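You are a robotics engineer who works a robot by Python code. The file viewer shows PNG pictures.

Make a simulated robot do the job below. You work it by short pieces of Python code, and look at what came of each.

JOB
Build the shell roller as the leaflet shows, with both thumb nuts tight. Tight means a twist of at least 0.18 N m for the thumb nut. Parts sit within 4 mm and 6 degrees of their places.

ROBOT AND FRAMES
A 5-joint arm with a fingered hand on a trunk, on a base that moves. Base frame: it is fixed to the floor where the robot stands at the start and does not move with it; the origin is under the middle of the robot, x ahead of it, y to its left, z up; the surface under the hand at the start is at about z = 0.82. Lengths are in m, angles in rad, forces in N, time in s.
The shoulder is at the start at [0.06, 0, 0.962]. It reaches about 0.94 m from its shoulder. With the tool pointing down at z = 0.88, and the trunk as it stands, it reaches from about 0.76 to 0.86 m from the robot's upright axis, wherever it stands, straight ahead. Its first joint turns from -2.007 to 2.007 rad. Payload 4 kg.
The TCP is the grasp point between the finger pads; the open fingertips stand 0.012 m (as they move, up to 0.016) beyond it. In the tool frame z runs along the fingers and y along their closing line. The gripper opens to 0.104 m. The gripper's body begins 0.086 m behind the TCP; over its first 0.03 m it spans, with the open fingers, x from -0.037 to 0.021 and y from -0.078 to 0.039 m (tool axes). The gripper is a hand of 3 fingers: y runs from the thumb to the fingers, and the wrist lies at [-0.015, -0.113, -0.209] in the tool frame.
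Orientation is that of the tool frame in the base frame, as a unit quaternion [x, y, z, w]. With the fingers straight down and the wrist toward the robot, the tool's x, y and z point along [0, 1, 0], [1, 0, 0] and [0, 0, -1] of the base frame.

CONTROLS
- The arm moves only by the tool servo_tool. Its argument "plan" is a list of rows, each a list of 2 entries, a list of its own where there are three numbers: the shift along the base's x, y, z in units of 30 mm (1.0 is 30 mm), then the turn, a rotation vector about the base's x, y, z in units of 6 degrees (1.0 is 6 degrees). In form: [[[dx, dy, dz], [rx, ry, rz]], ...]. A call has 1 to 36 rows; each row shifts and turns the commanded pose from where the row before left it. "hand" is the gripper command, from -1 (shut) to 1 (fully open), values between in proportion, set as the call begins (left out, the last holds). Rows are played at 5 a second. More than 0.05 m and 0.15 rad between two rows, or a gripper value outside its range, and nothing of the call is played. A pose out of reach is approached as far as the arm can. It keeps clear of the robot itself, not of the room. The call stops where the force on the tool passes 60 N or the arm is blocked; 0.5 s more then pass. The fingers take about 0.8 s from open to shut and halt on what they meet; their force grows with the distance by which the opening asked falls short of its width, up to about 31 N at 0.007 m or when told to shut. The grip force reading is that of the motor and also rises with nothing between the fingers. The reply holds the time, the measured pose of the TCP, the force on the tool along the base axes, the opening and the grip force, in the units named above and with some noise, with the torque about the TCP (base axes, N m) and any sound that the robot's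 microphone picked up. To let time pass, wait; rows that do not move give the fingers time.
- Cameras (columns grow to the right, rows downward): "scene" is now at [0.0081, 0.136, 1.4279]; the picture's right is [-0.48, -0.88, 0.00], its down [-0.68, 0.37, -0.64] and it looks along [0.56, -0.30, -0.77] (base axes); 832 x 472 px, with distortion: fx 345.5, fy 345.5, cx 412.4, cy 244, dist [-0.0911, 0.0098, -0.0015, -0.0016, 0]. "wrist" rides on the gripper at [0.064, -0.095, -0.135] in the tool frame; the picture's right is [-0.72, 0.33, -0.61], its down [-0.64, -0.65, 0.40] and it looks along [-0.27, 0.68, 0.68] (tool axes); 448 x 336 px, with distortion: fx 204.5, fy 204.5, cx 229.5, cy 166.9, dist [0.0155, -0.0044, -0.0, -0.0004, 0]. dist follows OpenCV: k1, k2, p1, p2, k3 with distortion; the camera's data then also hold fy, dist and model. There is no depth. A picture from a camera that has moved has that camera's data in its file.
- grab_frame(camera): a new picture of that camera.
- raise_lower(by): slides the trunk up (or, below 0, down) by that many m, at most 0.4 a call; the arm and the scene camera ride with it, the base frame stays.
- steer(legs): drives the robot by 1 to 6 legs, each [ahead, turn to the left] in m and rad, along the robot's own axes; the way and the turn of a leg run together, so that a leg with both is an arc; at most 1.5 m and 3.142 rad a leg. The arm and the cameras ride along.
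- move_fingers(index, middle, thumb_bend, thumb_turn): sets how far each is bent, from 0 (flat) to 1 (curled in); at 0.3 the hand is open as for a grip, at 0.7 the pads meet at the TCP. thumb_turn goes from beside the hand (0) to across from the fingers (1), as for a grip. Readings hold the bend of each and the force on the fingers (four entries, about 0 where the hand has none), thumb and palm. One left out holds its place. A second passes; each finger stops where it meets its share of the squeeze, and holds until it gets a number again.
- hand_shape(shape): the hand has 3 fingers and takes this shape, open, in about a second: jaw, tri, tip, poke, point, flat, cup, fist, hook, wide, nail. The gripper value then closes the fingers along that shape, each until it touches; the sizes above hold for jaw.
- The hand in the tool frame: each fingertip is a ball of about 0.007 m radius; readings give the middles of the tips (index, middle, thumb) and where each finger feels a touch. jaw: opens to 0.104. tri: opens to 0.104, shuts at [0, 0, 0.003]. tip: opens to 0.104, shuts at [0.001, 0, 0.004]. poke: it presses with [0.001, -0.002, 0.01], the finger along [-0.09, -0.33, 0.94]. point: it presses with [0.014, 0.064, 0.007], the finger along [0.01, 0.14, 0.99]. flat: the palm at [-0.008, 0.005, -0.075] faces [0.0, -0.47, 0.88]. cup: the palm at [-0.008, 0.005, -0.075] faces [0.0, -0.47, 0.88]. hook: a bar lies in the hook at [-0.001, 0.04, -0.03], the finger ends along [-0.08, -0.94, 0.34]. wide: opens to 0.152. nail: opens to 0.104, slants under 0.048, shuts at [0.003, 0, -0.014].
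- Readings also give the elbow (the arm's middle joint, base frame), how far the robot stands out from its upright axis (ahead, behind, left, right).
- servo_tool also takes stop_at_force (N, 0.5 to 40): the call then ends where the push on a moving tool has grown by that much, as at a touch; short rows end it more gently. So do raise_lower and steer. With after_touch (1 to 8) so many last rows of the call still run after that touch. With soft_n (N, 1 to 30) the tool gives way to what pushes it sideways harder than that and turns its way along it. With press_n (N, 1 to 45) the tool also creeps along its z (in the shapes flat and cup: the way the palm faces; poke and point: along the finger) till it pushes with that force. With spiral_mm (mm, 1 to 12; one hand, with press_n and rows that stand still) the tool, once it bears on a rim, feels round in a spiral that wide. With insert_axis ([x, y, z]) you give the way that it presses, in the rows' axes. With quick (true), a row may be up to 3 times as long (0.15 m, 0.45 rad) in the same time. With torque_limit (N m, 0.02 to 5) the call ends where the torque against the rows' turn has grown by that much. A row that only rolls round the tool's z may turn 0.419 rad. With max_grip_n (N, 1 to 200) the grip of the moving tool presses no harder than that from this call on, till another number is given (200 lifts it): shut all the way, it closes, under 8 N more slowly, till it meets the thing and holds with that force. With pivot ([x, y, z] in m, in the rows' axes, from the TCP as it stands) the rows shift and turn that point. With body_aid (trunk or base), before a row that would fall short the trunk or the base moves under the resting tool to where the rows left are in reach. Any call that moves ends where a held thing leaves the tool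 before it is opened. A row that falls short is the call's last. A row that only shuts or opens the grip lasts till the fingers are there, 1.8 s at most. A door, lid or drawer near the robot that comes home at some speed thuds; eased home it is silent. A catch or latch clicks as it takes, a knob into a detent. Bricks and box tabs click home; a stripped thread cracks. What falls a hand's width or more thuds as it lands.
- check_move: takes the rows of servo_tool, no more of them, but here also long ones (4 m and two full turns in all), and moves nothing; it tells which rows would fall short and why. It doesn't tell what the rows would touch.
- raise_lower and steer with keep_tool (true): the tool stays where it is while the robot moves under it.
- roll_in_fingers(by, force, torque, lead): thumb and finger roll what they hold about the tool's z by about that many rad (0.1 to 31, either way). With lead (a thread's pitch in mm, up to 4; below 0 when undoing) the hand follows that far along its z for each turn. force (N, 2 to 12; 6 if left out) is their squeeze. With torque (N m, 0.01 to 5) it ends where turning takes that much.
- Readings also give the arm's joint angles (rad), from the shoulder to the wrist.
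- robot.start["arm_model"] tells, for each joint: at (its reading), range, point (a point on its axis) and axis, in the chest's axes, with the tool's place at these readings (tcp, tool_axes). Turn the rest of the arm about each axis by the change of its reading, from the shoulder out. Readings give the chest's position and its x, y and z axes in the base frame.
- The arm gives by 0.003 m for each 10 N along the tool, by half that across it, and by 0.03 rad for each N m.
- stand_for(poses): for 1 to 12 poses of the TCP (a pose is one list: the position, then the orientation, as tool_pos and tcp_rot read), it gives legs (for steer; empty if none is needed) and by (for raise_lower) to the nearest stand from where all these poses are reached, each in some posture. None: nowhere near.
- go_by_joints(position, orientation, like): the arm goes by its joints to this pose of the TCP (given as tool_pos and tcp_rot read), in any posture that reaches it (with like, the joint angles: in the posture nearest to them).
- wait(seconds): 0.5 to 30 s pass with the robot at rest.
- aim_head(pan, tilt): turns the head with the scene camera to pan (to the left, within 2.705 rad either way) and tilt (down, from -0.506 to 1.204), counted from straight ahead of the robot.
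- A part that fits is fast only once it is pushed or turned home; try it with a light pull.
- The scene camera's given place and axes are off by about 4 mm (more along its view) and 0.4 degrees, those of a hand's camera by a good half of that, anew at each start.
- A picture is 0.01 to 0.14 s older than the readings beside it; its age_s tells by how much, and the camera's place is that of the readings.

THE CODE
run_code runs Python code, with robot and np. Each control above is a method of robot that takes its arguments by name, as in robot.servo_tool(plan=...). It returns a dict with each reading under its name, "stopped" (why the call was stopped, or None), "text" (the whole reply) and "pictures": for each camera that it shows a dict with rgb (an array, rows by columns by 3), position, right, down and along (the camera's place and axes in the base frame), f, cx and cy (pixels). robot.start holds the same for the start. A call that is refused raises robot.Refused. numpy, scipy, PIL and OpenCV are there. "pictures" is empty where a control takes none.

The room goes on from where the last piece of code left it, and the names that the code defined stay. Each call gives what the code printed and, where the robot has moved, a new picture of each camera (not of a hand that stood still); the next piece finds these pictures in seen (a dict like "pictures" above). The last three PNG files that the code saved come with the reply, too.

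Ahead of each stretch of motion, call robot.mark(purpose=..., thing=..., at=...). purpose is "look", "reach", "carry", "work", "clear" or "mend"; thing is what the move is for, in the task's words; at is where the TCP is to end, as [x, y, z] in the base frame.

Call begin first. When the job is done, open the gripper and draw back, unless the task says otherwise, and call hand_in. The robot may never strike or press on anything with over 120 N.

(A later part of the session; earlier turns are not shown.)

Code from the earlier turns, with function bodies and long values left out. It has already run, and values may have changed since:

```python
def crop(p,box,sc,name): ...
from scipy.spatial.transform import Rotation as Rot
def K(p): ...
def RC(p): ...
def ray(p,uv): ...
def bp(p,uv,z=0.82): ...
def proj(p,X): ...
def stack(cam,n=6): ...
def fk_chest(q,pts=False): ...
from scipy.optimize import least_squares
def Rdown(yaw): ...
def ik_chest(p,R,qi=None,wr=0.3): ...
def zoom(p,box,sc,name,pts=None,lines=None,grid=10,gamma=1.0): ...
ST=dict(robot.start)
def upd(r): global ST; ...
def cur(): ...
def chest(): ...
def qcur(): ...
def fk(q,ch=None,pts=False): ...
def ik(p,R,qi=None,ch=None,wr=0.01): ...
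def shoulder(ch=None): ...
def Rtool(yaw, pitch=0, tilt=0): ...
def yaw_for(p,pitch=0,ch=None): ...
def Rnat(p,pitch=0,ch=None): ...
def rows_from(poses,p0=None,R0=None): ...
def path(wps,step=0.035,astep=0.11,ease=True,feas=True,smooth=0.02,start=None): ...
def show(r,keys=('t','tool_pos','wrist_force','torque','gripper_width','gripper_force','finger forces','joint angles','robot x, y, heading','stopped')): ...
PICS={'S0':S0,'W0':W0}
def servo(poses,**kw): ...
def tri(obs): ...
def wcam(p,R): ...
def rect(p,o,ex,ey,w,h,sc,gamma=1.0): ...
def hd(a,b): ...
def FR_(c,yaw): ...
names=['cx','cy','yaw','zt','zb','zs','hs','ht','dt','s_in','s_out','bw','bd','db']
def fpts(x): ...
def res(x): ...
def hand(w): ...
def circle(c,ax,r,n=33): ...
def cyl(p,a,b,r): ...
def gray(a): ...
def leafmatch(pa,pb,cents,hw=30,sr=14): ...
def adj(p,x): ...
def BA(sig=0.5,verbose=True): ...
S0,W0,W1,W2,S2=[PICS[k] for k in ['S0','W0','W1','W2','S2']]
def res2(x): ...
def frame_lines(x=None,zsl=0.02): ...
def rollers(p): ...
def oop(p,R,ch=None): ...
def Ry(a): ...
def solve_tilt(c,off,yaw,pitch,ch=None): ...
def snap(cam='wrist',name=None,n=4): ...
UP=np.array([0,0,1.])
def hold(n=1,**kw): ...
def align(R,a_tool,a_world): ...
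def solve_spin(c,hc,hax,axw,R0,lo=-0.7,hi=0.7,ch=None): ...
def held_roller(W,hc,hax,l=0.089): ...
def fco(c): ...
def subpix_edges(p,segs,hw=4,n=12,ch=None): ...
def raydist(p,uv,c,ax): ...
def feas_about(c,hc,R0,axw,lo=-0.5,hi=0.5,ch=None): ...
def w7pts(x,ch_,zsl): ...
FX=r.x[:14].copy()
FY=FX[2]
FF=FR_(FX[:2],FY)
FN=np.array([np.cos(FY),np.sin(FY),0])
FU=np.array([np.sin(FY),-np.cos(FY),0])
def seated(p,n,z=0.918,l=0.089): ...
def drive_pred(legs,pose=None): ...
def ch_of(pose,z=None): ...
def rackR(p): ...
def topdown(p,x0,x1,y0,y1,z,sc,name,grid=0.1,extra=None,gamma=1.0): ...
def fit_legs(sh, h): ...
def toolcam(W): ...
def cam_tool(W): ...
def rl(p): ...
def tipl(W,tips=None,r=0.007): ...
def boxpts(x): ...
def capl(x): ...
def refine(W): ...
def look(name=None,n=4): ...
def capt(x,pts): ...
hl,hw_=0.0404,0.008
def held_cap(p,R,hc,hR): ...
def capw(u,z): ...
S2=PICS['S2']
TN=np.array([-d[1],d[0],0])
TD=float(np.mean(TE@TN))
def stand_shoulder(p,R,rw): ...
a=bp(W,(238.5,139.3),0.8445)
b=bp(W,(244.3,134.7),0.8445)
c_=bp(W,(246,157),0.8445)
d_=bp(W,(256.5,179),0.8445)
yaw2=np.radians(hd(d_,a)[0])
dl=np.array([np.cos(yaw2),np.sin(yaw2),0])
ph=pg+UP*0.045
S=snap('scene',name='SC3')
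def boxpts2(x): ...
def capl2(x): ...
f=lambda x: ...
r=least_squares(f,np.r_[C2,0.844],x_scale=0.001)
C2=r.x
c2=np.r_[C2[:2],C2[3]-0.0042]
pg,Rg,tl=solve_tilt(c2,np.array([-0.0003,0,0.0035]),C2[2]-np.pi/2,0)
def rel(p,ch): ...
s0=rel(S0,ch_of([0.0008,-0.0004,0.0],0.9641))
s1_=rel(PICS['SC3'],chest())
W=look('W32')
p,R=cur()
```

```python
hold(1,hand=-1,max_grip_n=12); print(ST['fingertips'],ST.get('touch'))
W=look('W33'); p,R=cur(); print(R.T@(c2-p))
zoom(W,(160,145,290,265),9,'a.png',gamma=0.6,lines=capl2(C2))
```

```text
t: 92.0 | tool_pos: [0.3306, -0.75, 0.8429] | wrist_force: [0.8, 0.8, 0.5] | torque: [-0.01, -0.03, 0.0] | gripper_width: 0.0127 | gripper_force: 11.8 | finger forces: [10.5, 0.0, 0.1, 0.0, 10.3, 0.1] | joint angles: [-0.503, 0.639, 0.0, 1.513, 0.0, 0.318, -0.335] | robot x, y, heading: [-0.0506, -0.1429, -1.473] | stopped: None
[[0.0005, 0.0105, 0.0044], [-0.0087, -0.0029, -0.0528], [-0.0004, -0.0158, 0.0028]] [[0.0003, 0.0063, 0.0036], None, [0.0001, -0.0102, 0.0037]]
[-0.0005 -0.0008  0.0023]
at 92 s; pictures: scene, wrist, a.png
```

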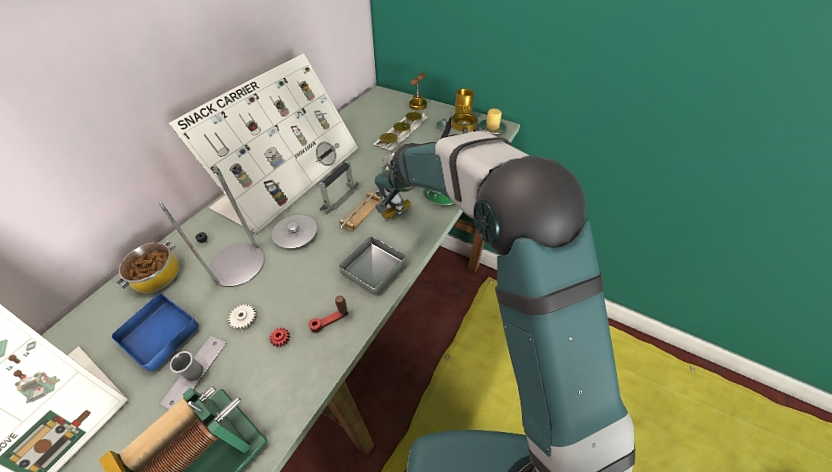

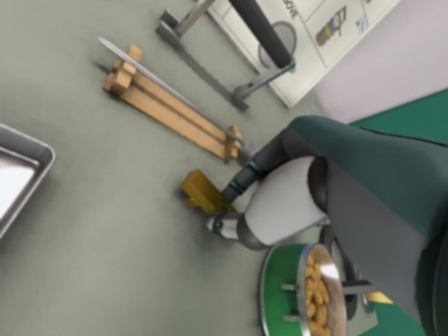

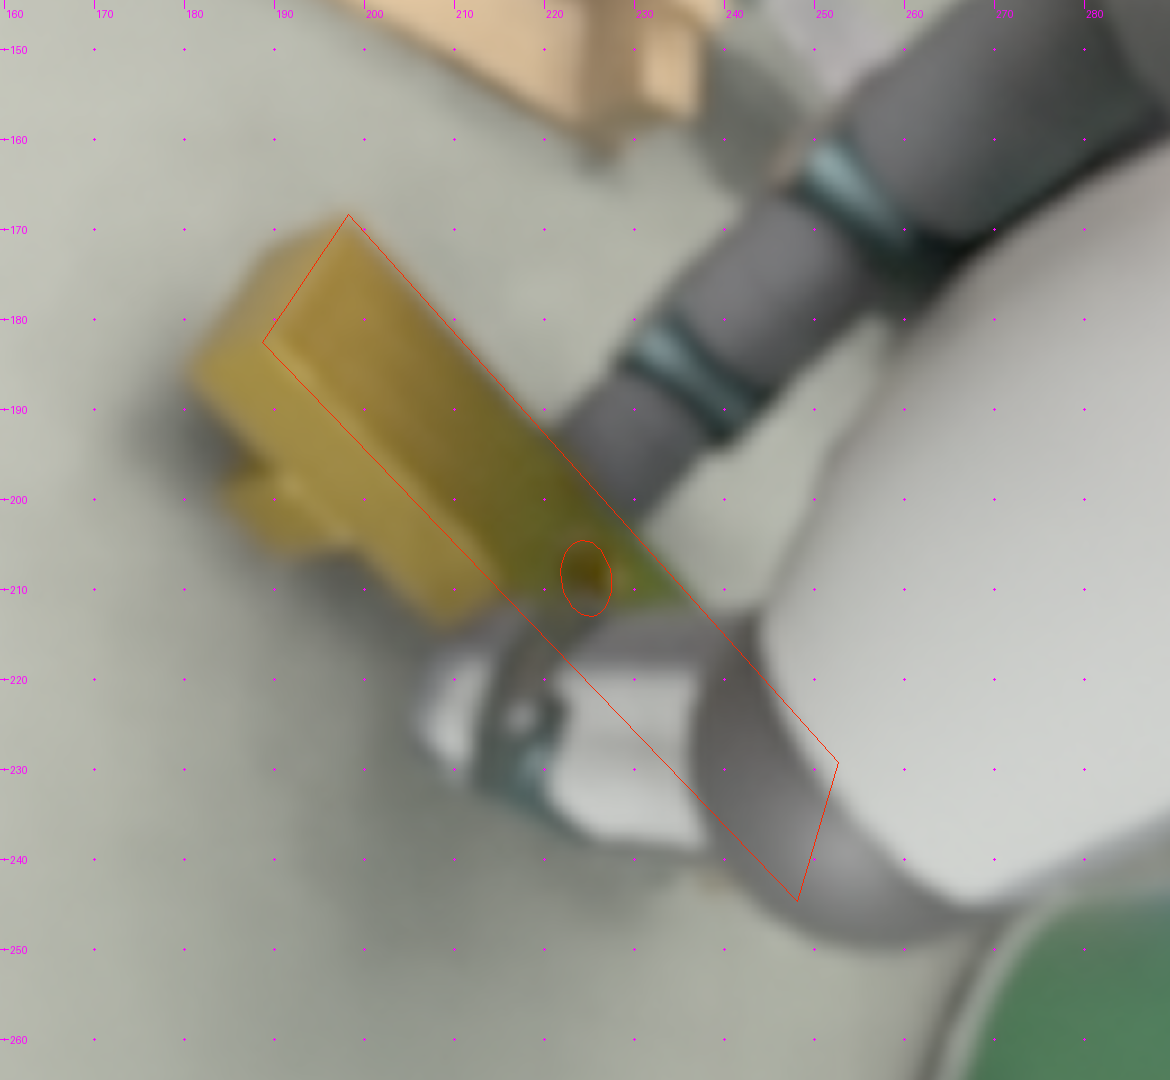

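```python
p,R=cur()
hc=R.T@(np.r_[C2[:2],C2[3]]-p)+np.array([0,-0.0005,0]); hR=R.T@Rdown(C2[2]); print(hc,np.degrees(Rot.from_matrix(hR).as_rotvec()))
# cap's 'far' axis (tool +x side) points to the frame's front when placed
R2=Rdown(FY+np.pi)@hR.T; p2=FF(0.0614,0,0.9641+0.011)-R2@hc
s2,az=stand_shoulder(p2,R2,0.60); print(np.degrees(az),s2,TD-s2@TN[:2],R2[:,1])
def body_clear(legs,q=None,n=12):
    pose=drive_pred([]); out=[]
    for L,th in legs:
        for k in range(n):
            pose=drive_pred([[L/n,th/n]],pose); A=Rot.from_rotvec([0,0,pose[2]]).as_matrix()[:2,:2]
            cs=np.array([[0.14,0.19],[0.14,-0.19],[-0.18,0.2],[-0.18,-0.2],[-0.2,0]])@A.T+pose[:2]
            wall=(pose[:2]-[-0.248,-1.18])@np.array([0.32,0.947])
            obs=min(np.linalg.norm(pose[:2]-o)-r_ for o,r_ in [((0.36,-0.33),0.04),((0.1,-1.2),0.05),((-0.65,0.18),0.17),((-0.465,0.595),0.16),((0.61,0.58),0.04)])
            out.append([TD-(cs@TN[:2]).max(),wall-0.31,obs-0.31,*(fk(q,ch_of(pose))[0] if q is not None else [0,0,0])])
    return np.array(out)
hf=np.radians(-8)
def f(x):
    P=drive_pred([[x[0],x[1]],[0.2,hf-drive_pred([])[2]-x[1]],[0.03,0]]); return P[:2]+0.06*np.array([np.cos(P[2]),np.sin(P[2])])-s2
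r=least_squares(f,[0.45,-0.2]); x=r.x; legs=[[x[0],x[1]],[0.2,hf-drive_pred([])[2]-x[1]],[0.03,0]]; print(np.round(legs,3),drive_pred(legs))
chf=ch_of(drive_pred(legs)); qf=ik(p2+UP*0.02,R2,ch=chf); print(qf)
pl=shoulder()[:2]+0.5*np.array([np.cos(drive_pred([])[2]-qf[0][0]),np.sin(drive_pred([])[2]-qf[0][0])]); pl=np.r_[pl,1.04]
Rl=solve_tilt(pl,np.zeros(3),yaw_for(pl)+0.27,0)[1]; ql=ik(pl,Rl); print(pl,ql)
print(np.round(body_clear(legs,ql[0])[2::3],3))
```

```text
[-0.0013 -0.0013 -0.0018] [ -9.2662   9.1594 -89.3177]
50.73868199522458 [ 0.0062 -0.7471] 0.18171943331970336 [ 0.4085  0.9127 -0.0018]
[[ 0.46  -0.648]
 [ 0.2    1.985]
 [ 0.03   0.   ]] [-0.0532 -0.7387 -0.1396]
(array([-1.0252,  0.6837,  0.9908,  0.7958, -0.3333]), np.float64(1.4720466406687476e-08), np.float64(3.4294192572235977e-05))
[ 0.4039 -0.4197  1.04  ] (array([-1.018 , -0.018 ,  1.8428,  0.6472, -0.3111]), np.float64(7.0401256127835784e-09), np.float64(5.1090336880960845e-05))
[[ 0.157  0.628  0.067  0.355 -0.604  1.04 ]
 [ 0.16   0.515  0.079  0.276 -0.779  1.04 ]
 [ 0.142  0.4    0.136  0.171 -0.938  1.04 ]
 [ 0.141  0.286  0.223  0.041 -1.078  1.04 ]
 [ 0.167  0.237  0.258  0.239 -0.972  1.04 ]
 [ 0.126  0.194  0.224  0.363 -0.785  1.04 ]
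 [ 0.123  0.168  0.175  0.382 -0.562  1.04 ]
 [ 0.105  0.165  0.14   0.293 -0.356  1.04 ]
 [ 0.098  0.166  0.136  0.3   -0.357  1.04 ]
 [ 0.091  0.167  0.133  0.308 -0.358  1.04 ]
 [ 0.083  0.169  0.129  0.315 -0.359  1.04 ]
 [ 0.076  0.17   0.126  0.323 -0.36   1.04 ]]
at 92 s; pictures: none, as the robot has not moved
```

```python
print('tall things',tri([(S2,(754,149)),(PICS['SC3'],(463.5,121))])[0],tri([(S2,(771,131)),(PICS['SC3'],(464,92))])[0])
pl[2]=1.06
ps=path([(p+UP*0.05,R),(pl,Rl)],step=0.032); print(len(ps),path.worst,robot.check_move(plan=rows_from(ps))['text'][:40])
robot.mark(purpose='carry',thing='second cap',at=pl.tolist())
servo(ps); print(ST.get('touch'))
W=look('W34')
def held_cap(p,R,hc,hR,th=0.0105):
    T=lambda P:p+(hc+np.array(P)@hR.T)@R.T
    return [T([[hw_,hl,z],[-hw_,hl,z],[-hw_,-hl,z],[hw_,-hl,z],[hw_,hl,z]]) for z in (0,th)]+[T(circle([0,0,0],UP,0.0035))]
zoom(W,(160,145,290,265),7,'a.png',gamma=0.6,lines=held_cap(*cur(),hc,hR))
```

```text
tall things [ 0.2075 -1.0427  0.9422] [ 0.2364 -1.2581  0.9269]
15 [np.float64(2.336600639025317e-06), np.float64(0.022403619311405026)] every row is in reach
fingertips at the 
t: 95.5 | tool_pos: [0.4023, -0.4195, 1.0623] | wrist_force: [0.2, 0.1, -0.6] | torque: [-0.01, 0.0, 0.0] | gripper_width: 0.0126 | gripper_force: 11.9 | finger forces: [10.1, 0.1, 0.0, 0.1, 10.3, 0.0] | joint angles: [-1.018, -0.03, 0.0, 1.799, 0.0, 0.703, -0.305] | robot x, y, heading: [-0.0506, -0.1429, -1.473] | stopped: None
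  err [-1.5647  0.1759  2.3   ] [ 0.1751 -0.0646 -0.2895]
[[0.0017, 0.0054, 0.0036], None, [-0.0001, -0.0096, 0.0025]]
at 96 s; pictures: scene, wrist, a.png
```

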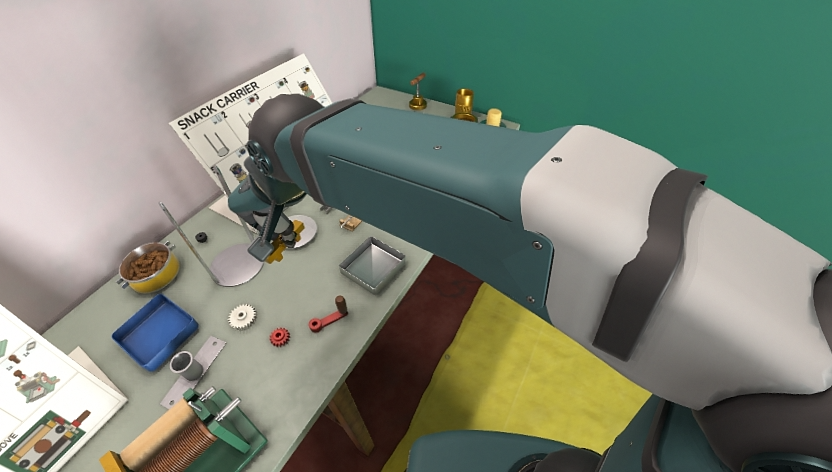

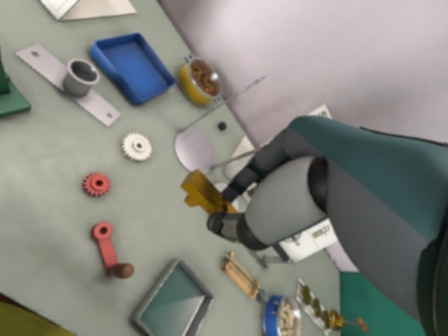

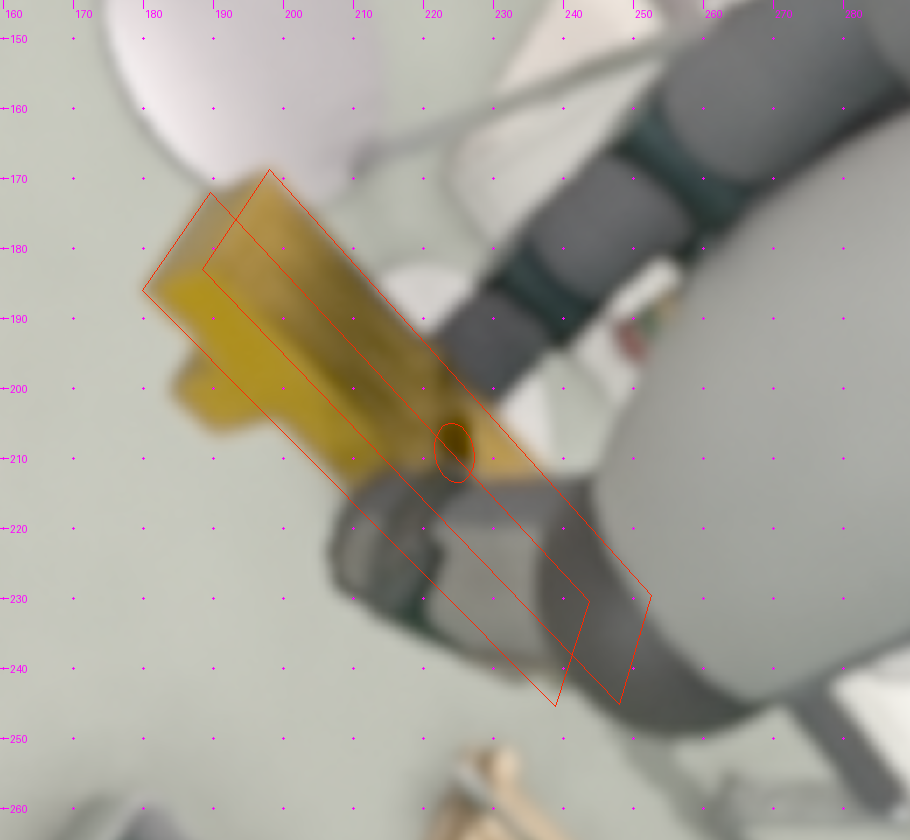

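```python
legs=[[float(a),float(b)] for a,b in legs]; PRED=drive_pred(legs)
robot.mark(purpose='carry',thing='second cap',at=fk(qcur(),ch_of(PRED))[0].tolist())
r=upd(robot.steer(legs=legs)); show(r); print(PRED,shoulder(),s2,ST.get('touch'))
W=look('W35'); S=snap('scene',name='SD1')
zoom(W,(0,0,448,336),3,'a.png',gamma=0.8,lines=frame_lines()+seated(W,-0.0216,l=0.106)+seated(W,0.0216),grid=20)
```

```text
t: 103.9 | tool_pos: [0.2978, -0.3315, 1.0633] | wrist_force: [0.2, -0.3, -0.8] | torque: [0.04, 0.0, 0.01] | gripper_width: 0.013 | gripper_force: 12.0 | finger forces: [9.6, 0.1, 0.1, 0.0, 9.7, 0.0] | joint angles: [-1.018, -0.028, 0.0, 1.796, 0.0, 0.703, -0.305] | robot x, y, heading: [-0.0547, -0.7349, -0.08] | stopped: None
[-0.0533 -0.7387 -0.1397] [ 0.0076 -0.7376  0.9626] [ 0.0062 -0.7471] [[0.0003, 0.0056, 0.0028], None, [-0.0002, -0.0101, 0.0023]]
at 104 s; pictures: scene, wrist, a.png
```

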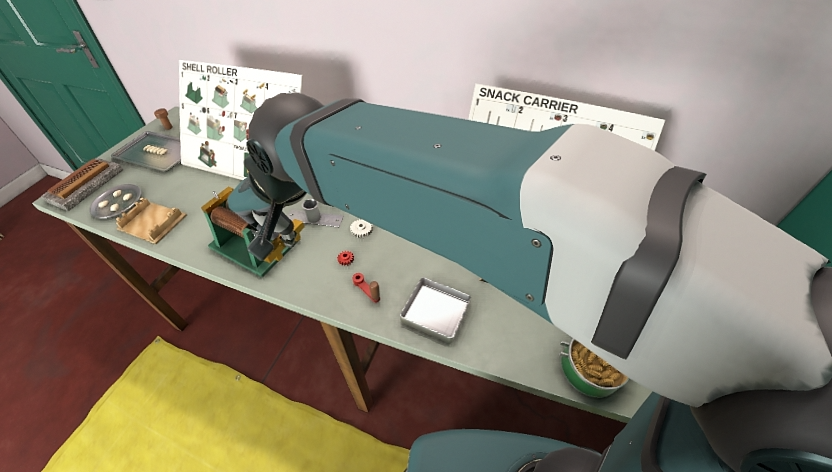

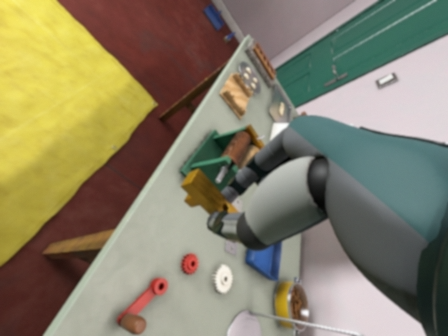

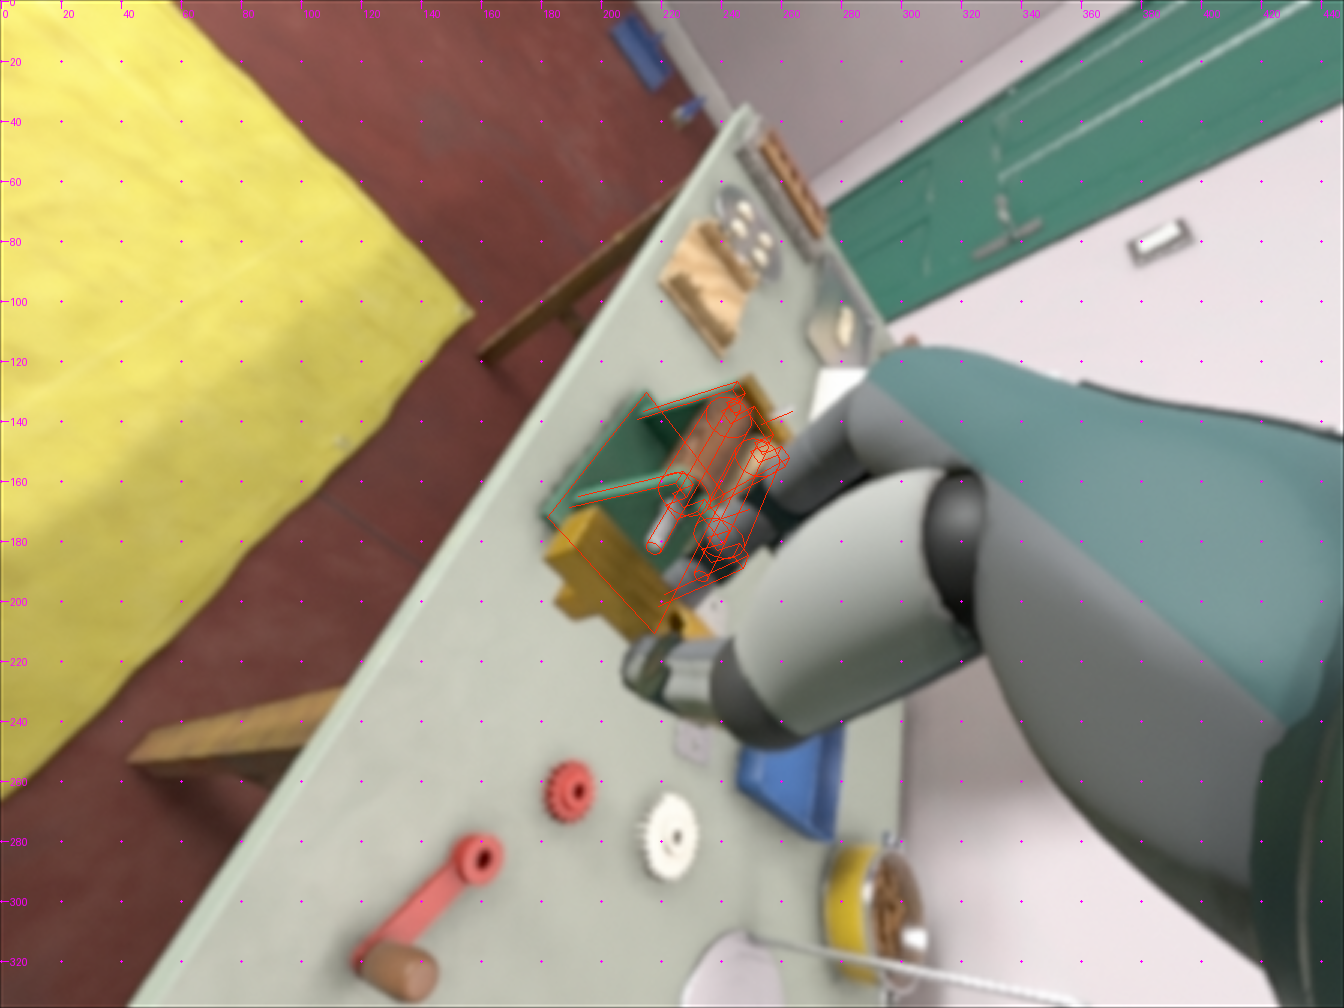

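```python
pC,RC_,t=feas_about(FF(0.0614,0,0.9641+0.0105),hc,Rdown(FY+np.pi)@hR.T,FU); print(np.degrees(t),ik(pC,RC_))
ph=pC+UP*0.02
robot.mark(purpose='carry',thing='second cap',at=(pC-UP*0.03).tolist())
servo(path([(ph+UP*0.03,RC_),(ph,RC_)],step=0.028))
W=look('W36'); S=snap('scene',name='SD2'); p,R=cur(); print(fco(p+R@hc))
zoom(W,(100,100,300,300),6.5,'a.png',gamma=0.7,lines=frame_lines()+seated(W,-0.0216,l=0.106)+seated(W,0.0216)+held_cap(p,R,hc,hR))
zoom(W,(100,100,300,300),6.5,'b.png',gamma=0.7)
```

```text
0.3064526773708351 (array([-0.9572,  0.6535,  1.103 ,  0.7124, -0.3416]), np.float64(2.9203386836329526e-09), np.float64(3.373280979421991e-05))
t: 106.4 | tool_pos: [0.4591, -0.1919, 0.9953] | wrist_force: [-0.7, -0.6, -2.0] | torque: [0.02, 0.02, -0.01] | gripper_width: 0.013 | gripper_force: 12.4 | finger forces: [9.9, 0.0, 0.1, 0.1, 9.8, 0.1] | joint angles: [-0.955, 0.646, 0.0, 1.059, 0.0, 0.764, -0.346] | robot x, y, heading: [-0.0547, -0.7349, -0.08] | stopped: None
  err [ 1.7285 -1.2334  2.7029] [-0.1798 -0.15    0.0454]
[0.0625 0.0022 0.9974]
at 106 s; pictures: scene, wrist, a.png, b.png
```

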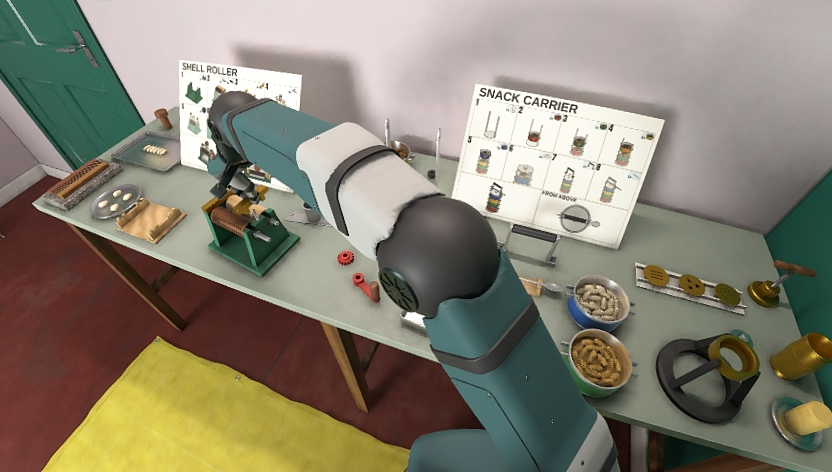

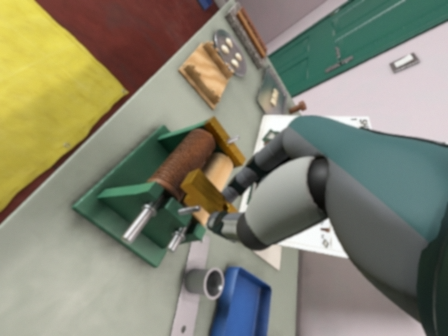

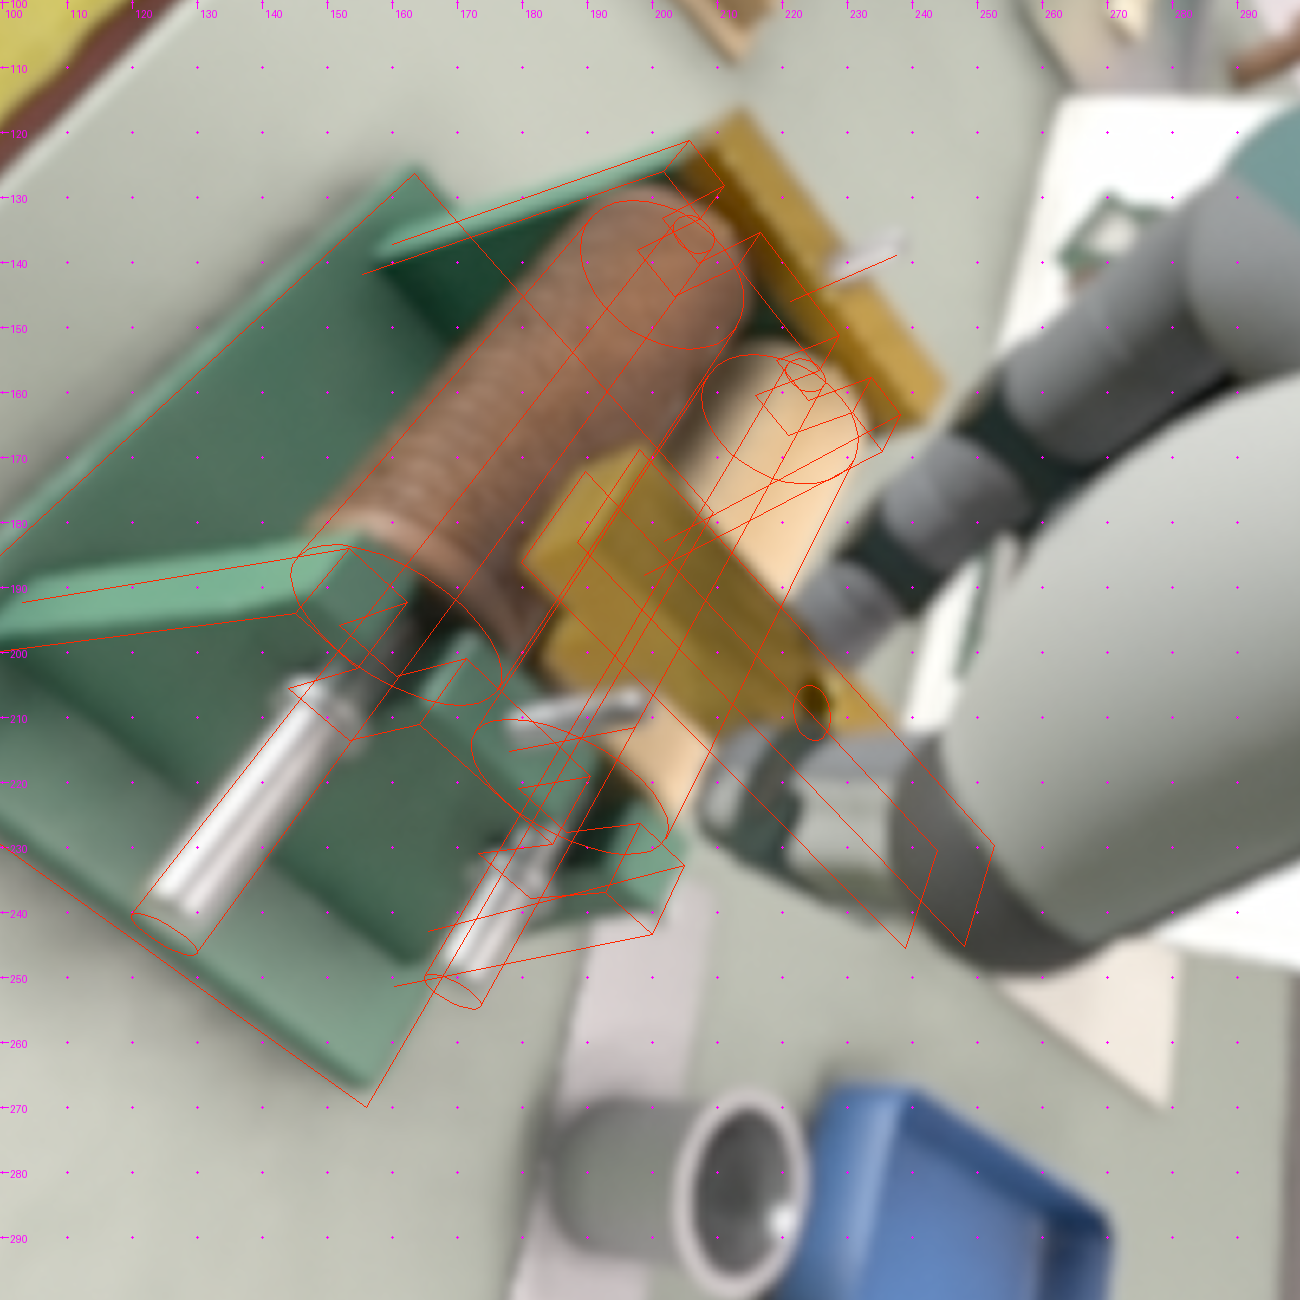

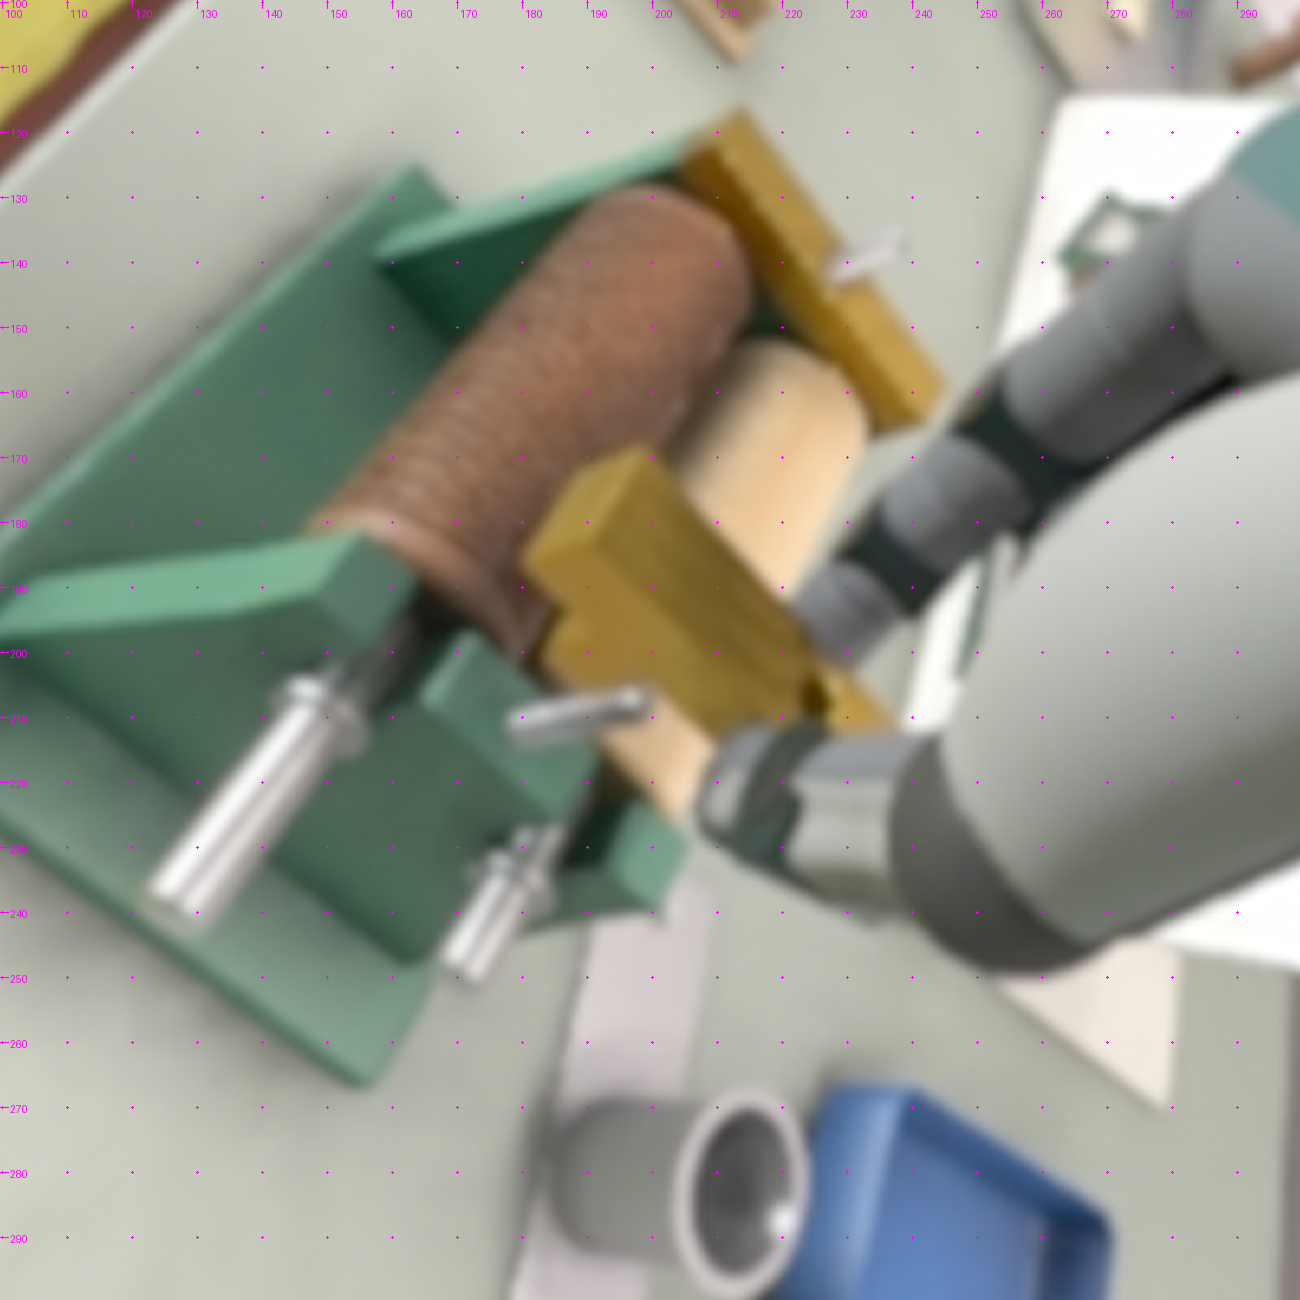

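```python
G=type('o',(),dict(zip(names,FX))); Lo,Li,Ri,Ro=-G.hs-G.ht,-G.hs+G.ht,G.hs-G.ht,G.hs+G.ht
def setframe(x):
    global FX,FY,FF,FN,FU
    FX=FX.copy(); FX[:3]=x[:3]; FY=FX[2]; FF=FR_(FX[:2],FY); FN=np.array([np.cos(FY),np.sin(FY),0]); FU=np.array([np.sin(FY),-np.cos(FY),0])
def register(obs,apply=True,zs=0.0007,yaws=0.01):
    def f(x):
        F=FR_(x[:2],x[2])
        return np.r_[np.concatenate([(proj(p,F(*a)+UP*x[3])-uv)/0.6 for p,lst in obs for a,uv in lst]),x[3]/zs,(x[2]-FX[2])/yaws]
    r=least_squares(f,np.r_[FX[:3],0],x_scale=0.001,loss='soft_l1',f_scale=1.5); d=fco(np.r_[r.x[:2],0])
    print('shift u,n,z mm',np.round([d[0]*1e3,d[1]*1e3,r.x[3]*1e3],2),'yaw',round(np.degrees(r.x[2]-FX[2]),2),'res',np.round(r.fun[:-2]*0.6,1))
    if apply: setframe(r.x)
    return r.x
FX0=FX.copy()
register([(W,[((G.hs,0,G.zt),(178.8,211)),((G.hs,0,G.zs),(197.7,207.7)),((-G.hs,0,G.zs),(237.5,136.7)),((-G.bw,-G.bd,G.zb),(163.5,124.7)),((G.bw,G.bd,G.zb),(156.3,267.3)),
 ((Ri,-G.dt,G.zt),(155.3,181.3)),((Ro,-G.dt,G.zt),(147.3,191)),((Ri,G.dt,G.zt),(205.5,229.7)),((Ro,G.dt,G.zt),(201,240)),((Ri,G.s_out,G.zt),(199,223)),((Ro,G.s_out,G.zt),(193.2,233.3)),((Ri,-G.s_in,G.zt),(171.7,197)),((Ro,-G.s_in,G.zt),(164.2,207)),((Ri,-G.s_out,G.zt),(163.3,188.5))])])
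print(fco(p+R@hc))
CT=toolcam(W)
P=np.array([[0,0,0],[hw_,hl,0],[-hw_,hl,0],[-hw_,hl,0.0105],[hw_,hl,0.0105]]); print(proj(CT,hc+P@hR.T))
zoom(W,(170,160,250,225),14,'a.png',gamma=0.6,lines=held_cap(p,R,hc,hR))
```

```text
shift u,n,z mm [-3.45 -1.28 -0.09] yaw -0.0 res [-0.   0.8  0.4  0.1  0.2  0.   0.4 -0.1  0.4 -0.4 -0.8 -0.8 -1.1 -0.7
 -0.  -0.2 -0.5 -0.2 -0.3 -0.   0.1 -0.   0.4  0.4  0.9  0.5 -0.   0.4]
[0.0659 0.0035 0.9974]
[[224.5463 209.2695]
 [188.4595 183.0935]
 [198.0111 168.8057]
 [189.6311 172.1097]
 [179.8736 186.0499]]
at 106 s; pictures: a.png
```

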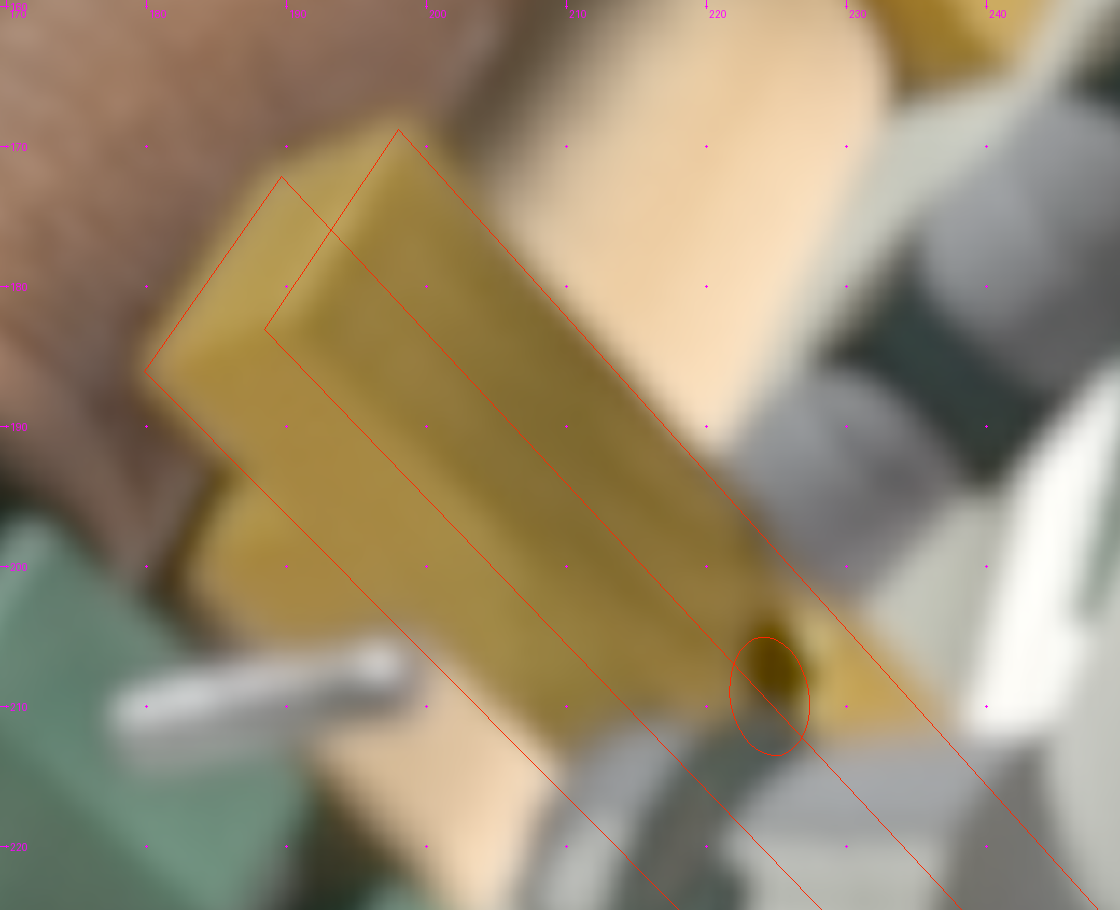

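```python
p,R=cur()
print(p,R)
pC,RC_,t=feas_about(FF(0.0614,0,0.9641+0.0105),hc,Rdown(FY+np.pi)@hR.T,FU)
print(pC,t, RC_)
print(hc,hR)
```

```text
[ 0.4589 -0.1925  0.9954] [[-0.8924  0.4083  0.192 ]
 [ 0.3986  0.9128 -0.0888]
 [-0.2115 -0.0027 -0.9774]]
[ 0.4576 -0.187   0.9726] 0.003271827245002804 [[-0.8932  0.4086  0.188 ]
 [ 0.3994  0.9127 -0.0861]
 [-0.2067 -0.0018 -0.9784]]
[-0.0013 -0.0013 -0.0018] [[ 0.006   0.9791  0.2035]
 [-1.      0.0058  0.0018]
 [ 0.0006 -0.2035  0.9791]]
at 106 s; pictures: none, as the robot has not moved
```

```python
robot.mark(purpose='carry',thing='second yellow cap',at=(pC-UP*0.028).tolist())
tgt=pC+UP*0.008
r=servo(path([(tgt,RC_)],step=0.008))
W=look('W37')
p,R=cur(); print(fco(p+R@hc))
uv=proj(W,np.array([FF(0.0614,0,0.96)]))[0]; print(uv)
box=(int(uv[0]-70),int(uv[1]-55),int(uv[0]+70),int(uv[1]+55))
zoom(W,box,7,'a.png',lines=frame_lines()+held_cap(p,R,hc,hR))
zoom(W,box,7,'b.png',gamma=0.8)
```

```text
t: 107.5 | tool_pos: [0.4566, -0.1862, 0.977] | wrist_force: [0.3, 0.0, -1.3] | torque: [0.01, 0.06, -0.01] | gripper_width: 0.013 | gripper_force: 12.0 | finger forces: [9.9, 0.0, 0.1, 0.0, 9.8, 0.0] | joint angles: [-0.96, 0.661, 0.0, 1.079, 0.0, 0.73, -0.34] | robot x, y, heading: [-0.0547, -0.7349, -0.08] | stopped: None
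  err [-1.0244  0.79   -3.5991] [ 0.0558 -0.0739 -0.021 ]
[ 0.0609 -0.0011  0.9798]
[208.8691 213.4285]
at 108 s; pictures: scene, wrist, a.png, b.png
```

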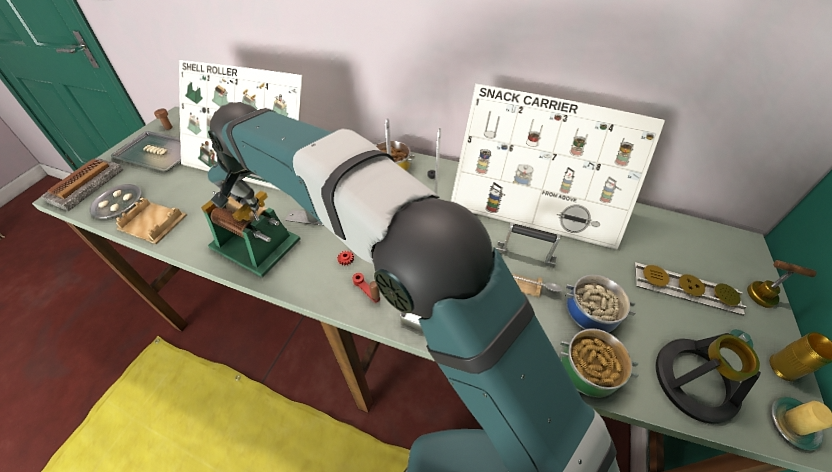

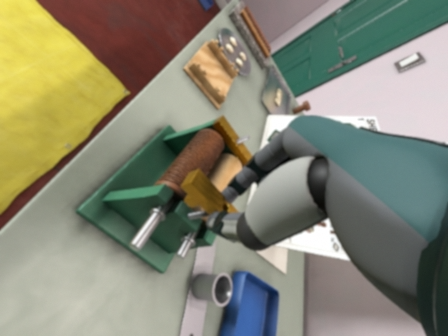

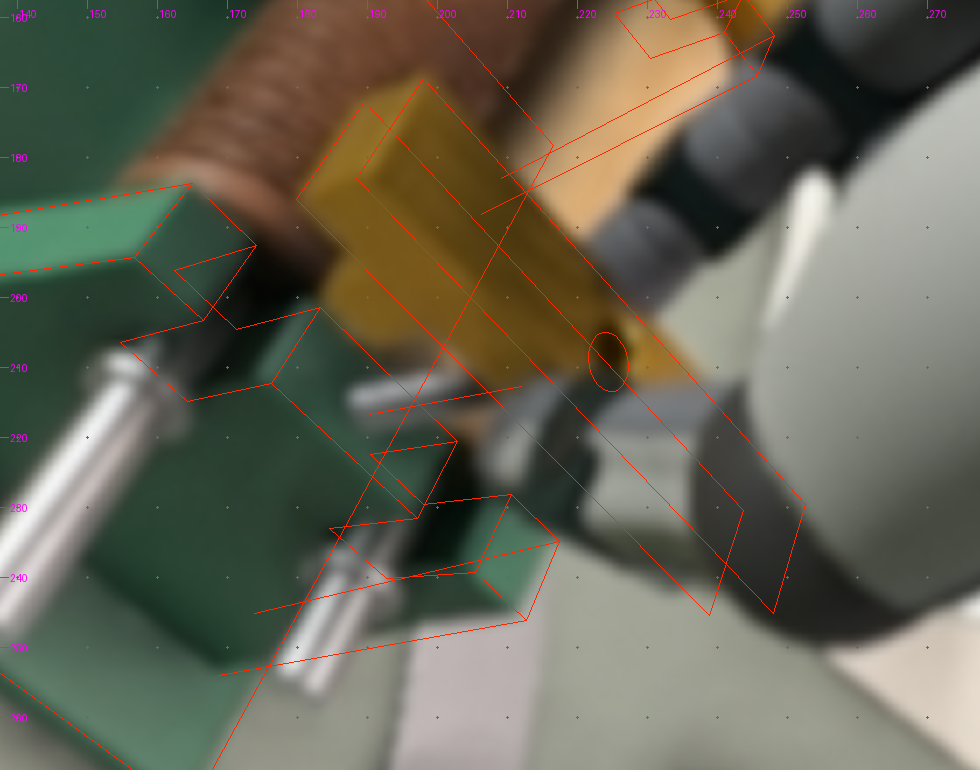

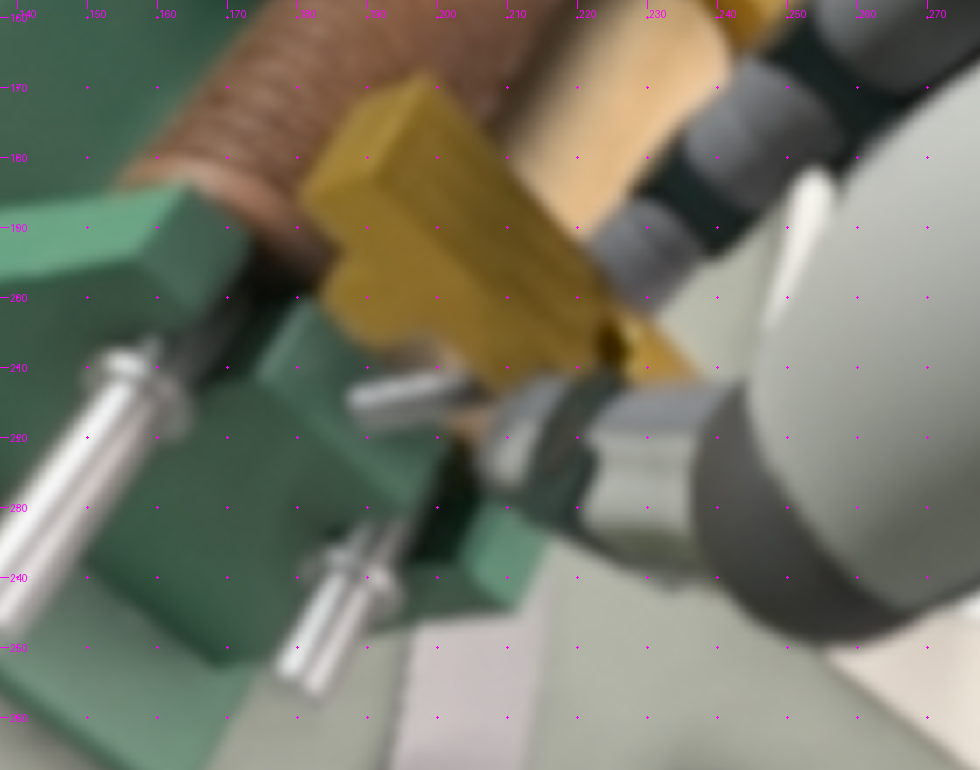

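```python
p,R=cur()
goal=pC-UP*0.031
ps=[(np.r_[pC[:2],z],RC_) for z in np.r_[p[2]-0.001,np.arange(p[2]-0.004,goal[2]-0.003,-0.004)]]
r=servo(ps,stop_at_force=3.5)
W=look('W38')
p,R=cur(); print(fco(p+R@hc))
zoom(W,box,7,'a.png',lines=frame_lines()+held_cap(p,R,hc,hR))
```

```text
t: 109.9 | tool_pos: [0.458, -0.186, 0.9555] | wrist_force: [-1.0, -1.1, -0.2] | torque: [0.0, -0.01, 0.02] | gripper_width: 0.013 | gripper_force: 12.1 | finger forces: [9.7, 0.0, 0.1, 0.1, 10.9, 0.0] | joint angles: [-0.96, 0.672, 0.0, 1.126, 0.0, 0.67, -0.34] | robot x, y, heading: [-0.0547, -0.7349, -0.08] | stopped: stopped in row 9: the force on the tool changed by as much as was asked; the commanded pose now lies on the row's line, as far along as the tool got
  err [ 0.3756  0.99   13.7506] [ 0.0568 -0.0727 -0.0199]
[0.0602 0.0002 0.9571]
at 110 s; pictures: scene, wrist, a.png
```

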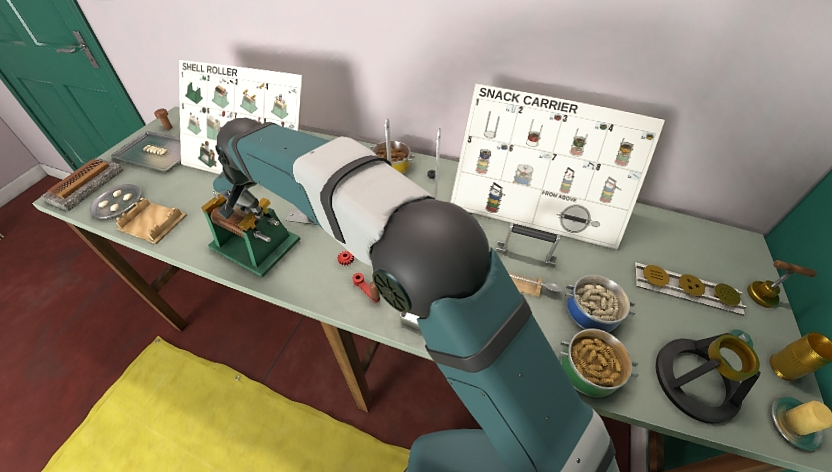

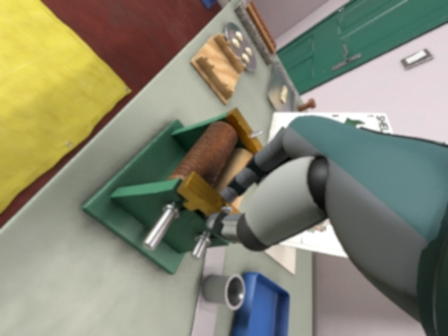

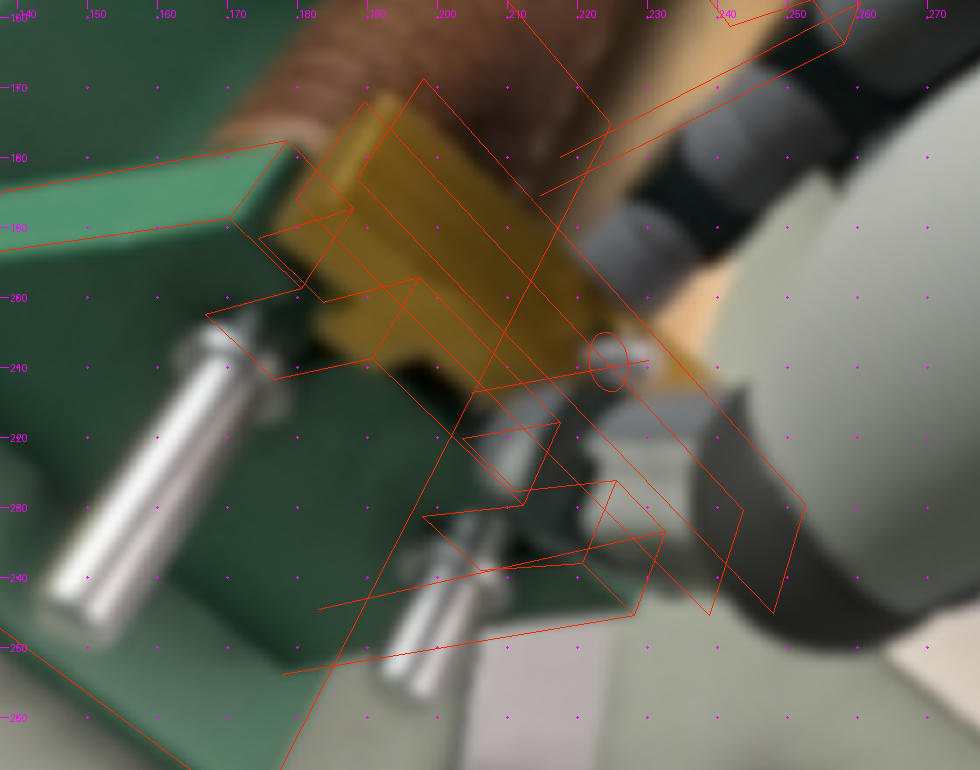

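```python
W=look('W38',n=8); S=snap('scene','SD3',n=8)
print(ST['touch'] if 'touch' in ST else ST.keys())
print(ST['fingertips'])
print(vars(G) if hasattr(G,'__dict__') else G)
zoom(W,(160,160,260,250),10,'a.png',gamma=0.6)
zoom(S,(220,180,300,260),12,'b.png',gamma=0.7)
zoom(PICS['W37'],(160,160,260,250),10,'c.png',gamma=0.6)
```

```text
[[0.0013, 0.0053, 0.0027], None, [-0.0004, -0.0111, 0.0015]]
[[0.0006, 0.0089, 0.0032], [-0.0078, -0.0022, -0.0589], [-0.0019, -0.0157, 0.0017]]
{'cx': np.float64(0.4831071561045748), 'cy': np.float64(-0.13629392519284436), 'yaw': np.float64(-0.42659178587129115), 'zt': np.float64(0.9337460443896284), 'zb': np.float64(0.8368459491562731), 'zs': np.float64(0.964099417217025), 'hs': np.float64(0.061386187571423695), 'ht': np.float64(0.006562025083232233), 'dt': np.float64(0.04033830547110049), 's_in': np.float64(0.015118675698197602), 's_out': np.float64(0.02813711823281407), 'bw': np.float64(0.08919717783979438), 'bd': np.float64(0.06362012208619244), 'db': np.float64(0.054690800632618365), '__dict__': <attribute '__dict__' of 'o' objects>, '__weakref__': <attribute '__weakref__' of 'o' objects>, '__doc__': None}
at 110 s; pictures: a.png, b.png, c.png
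```

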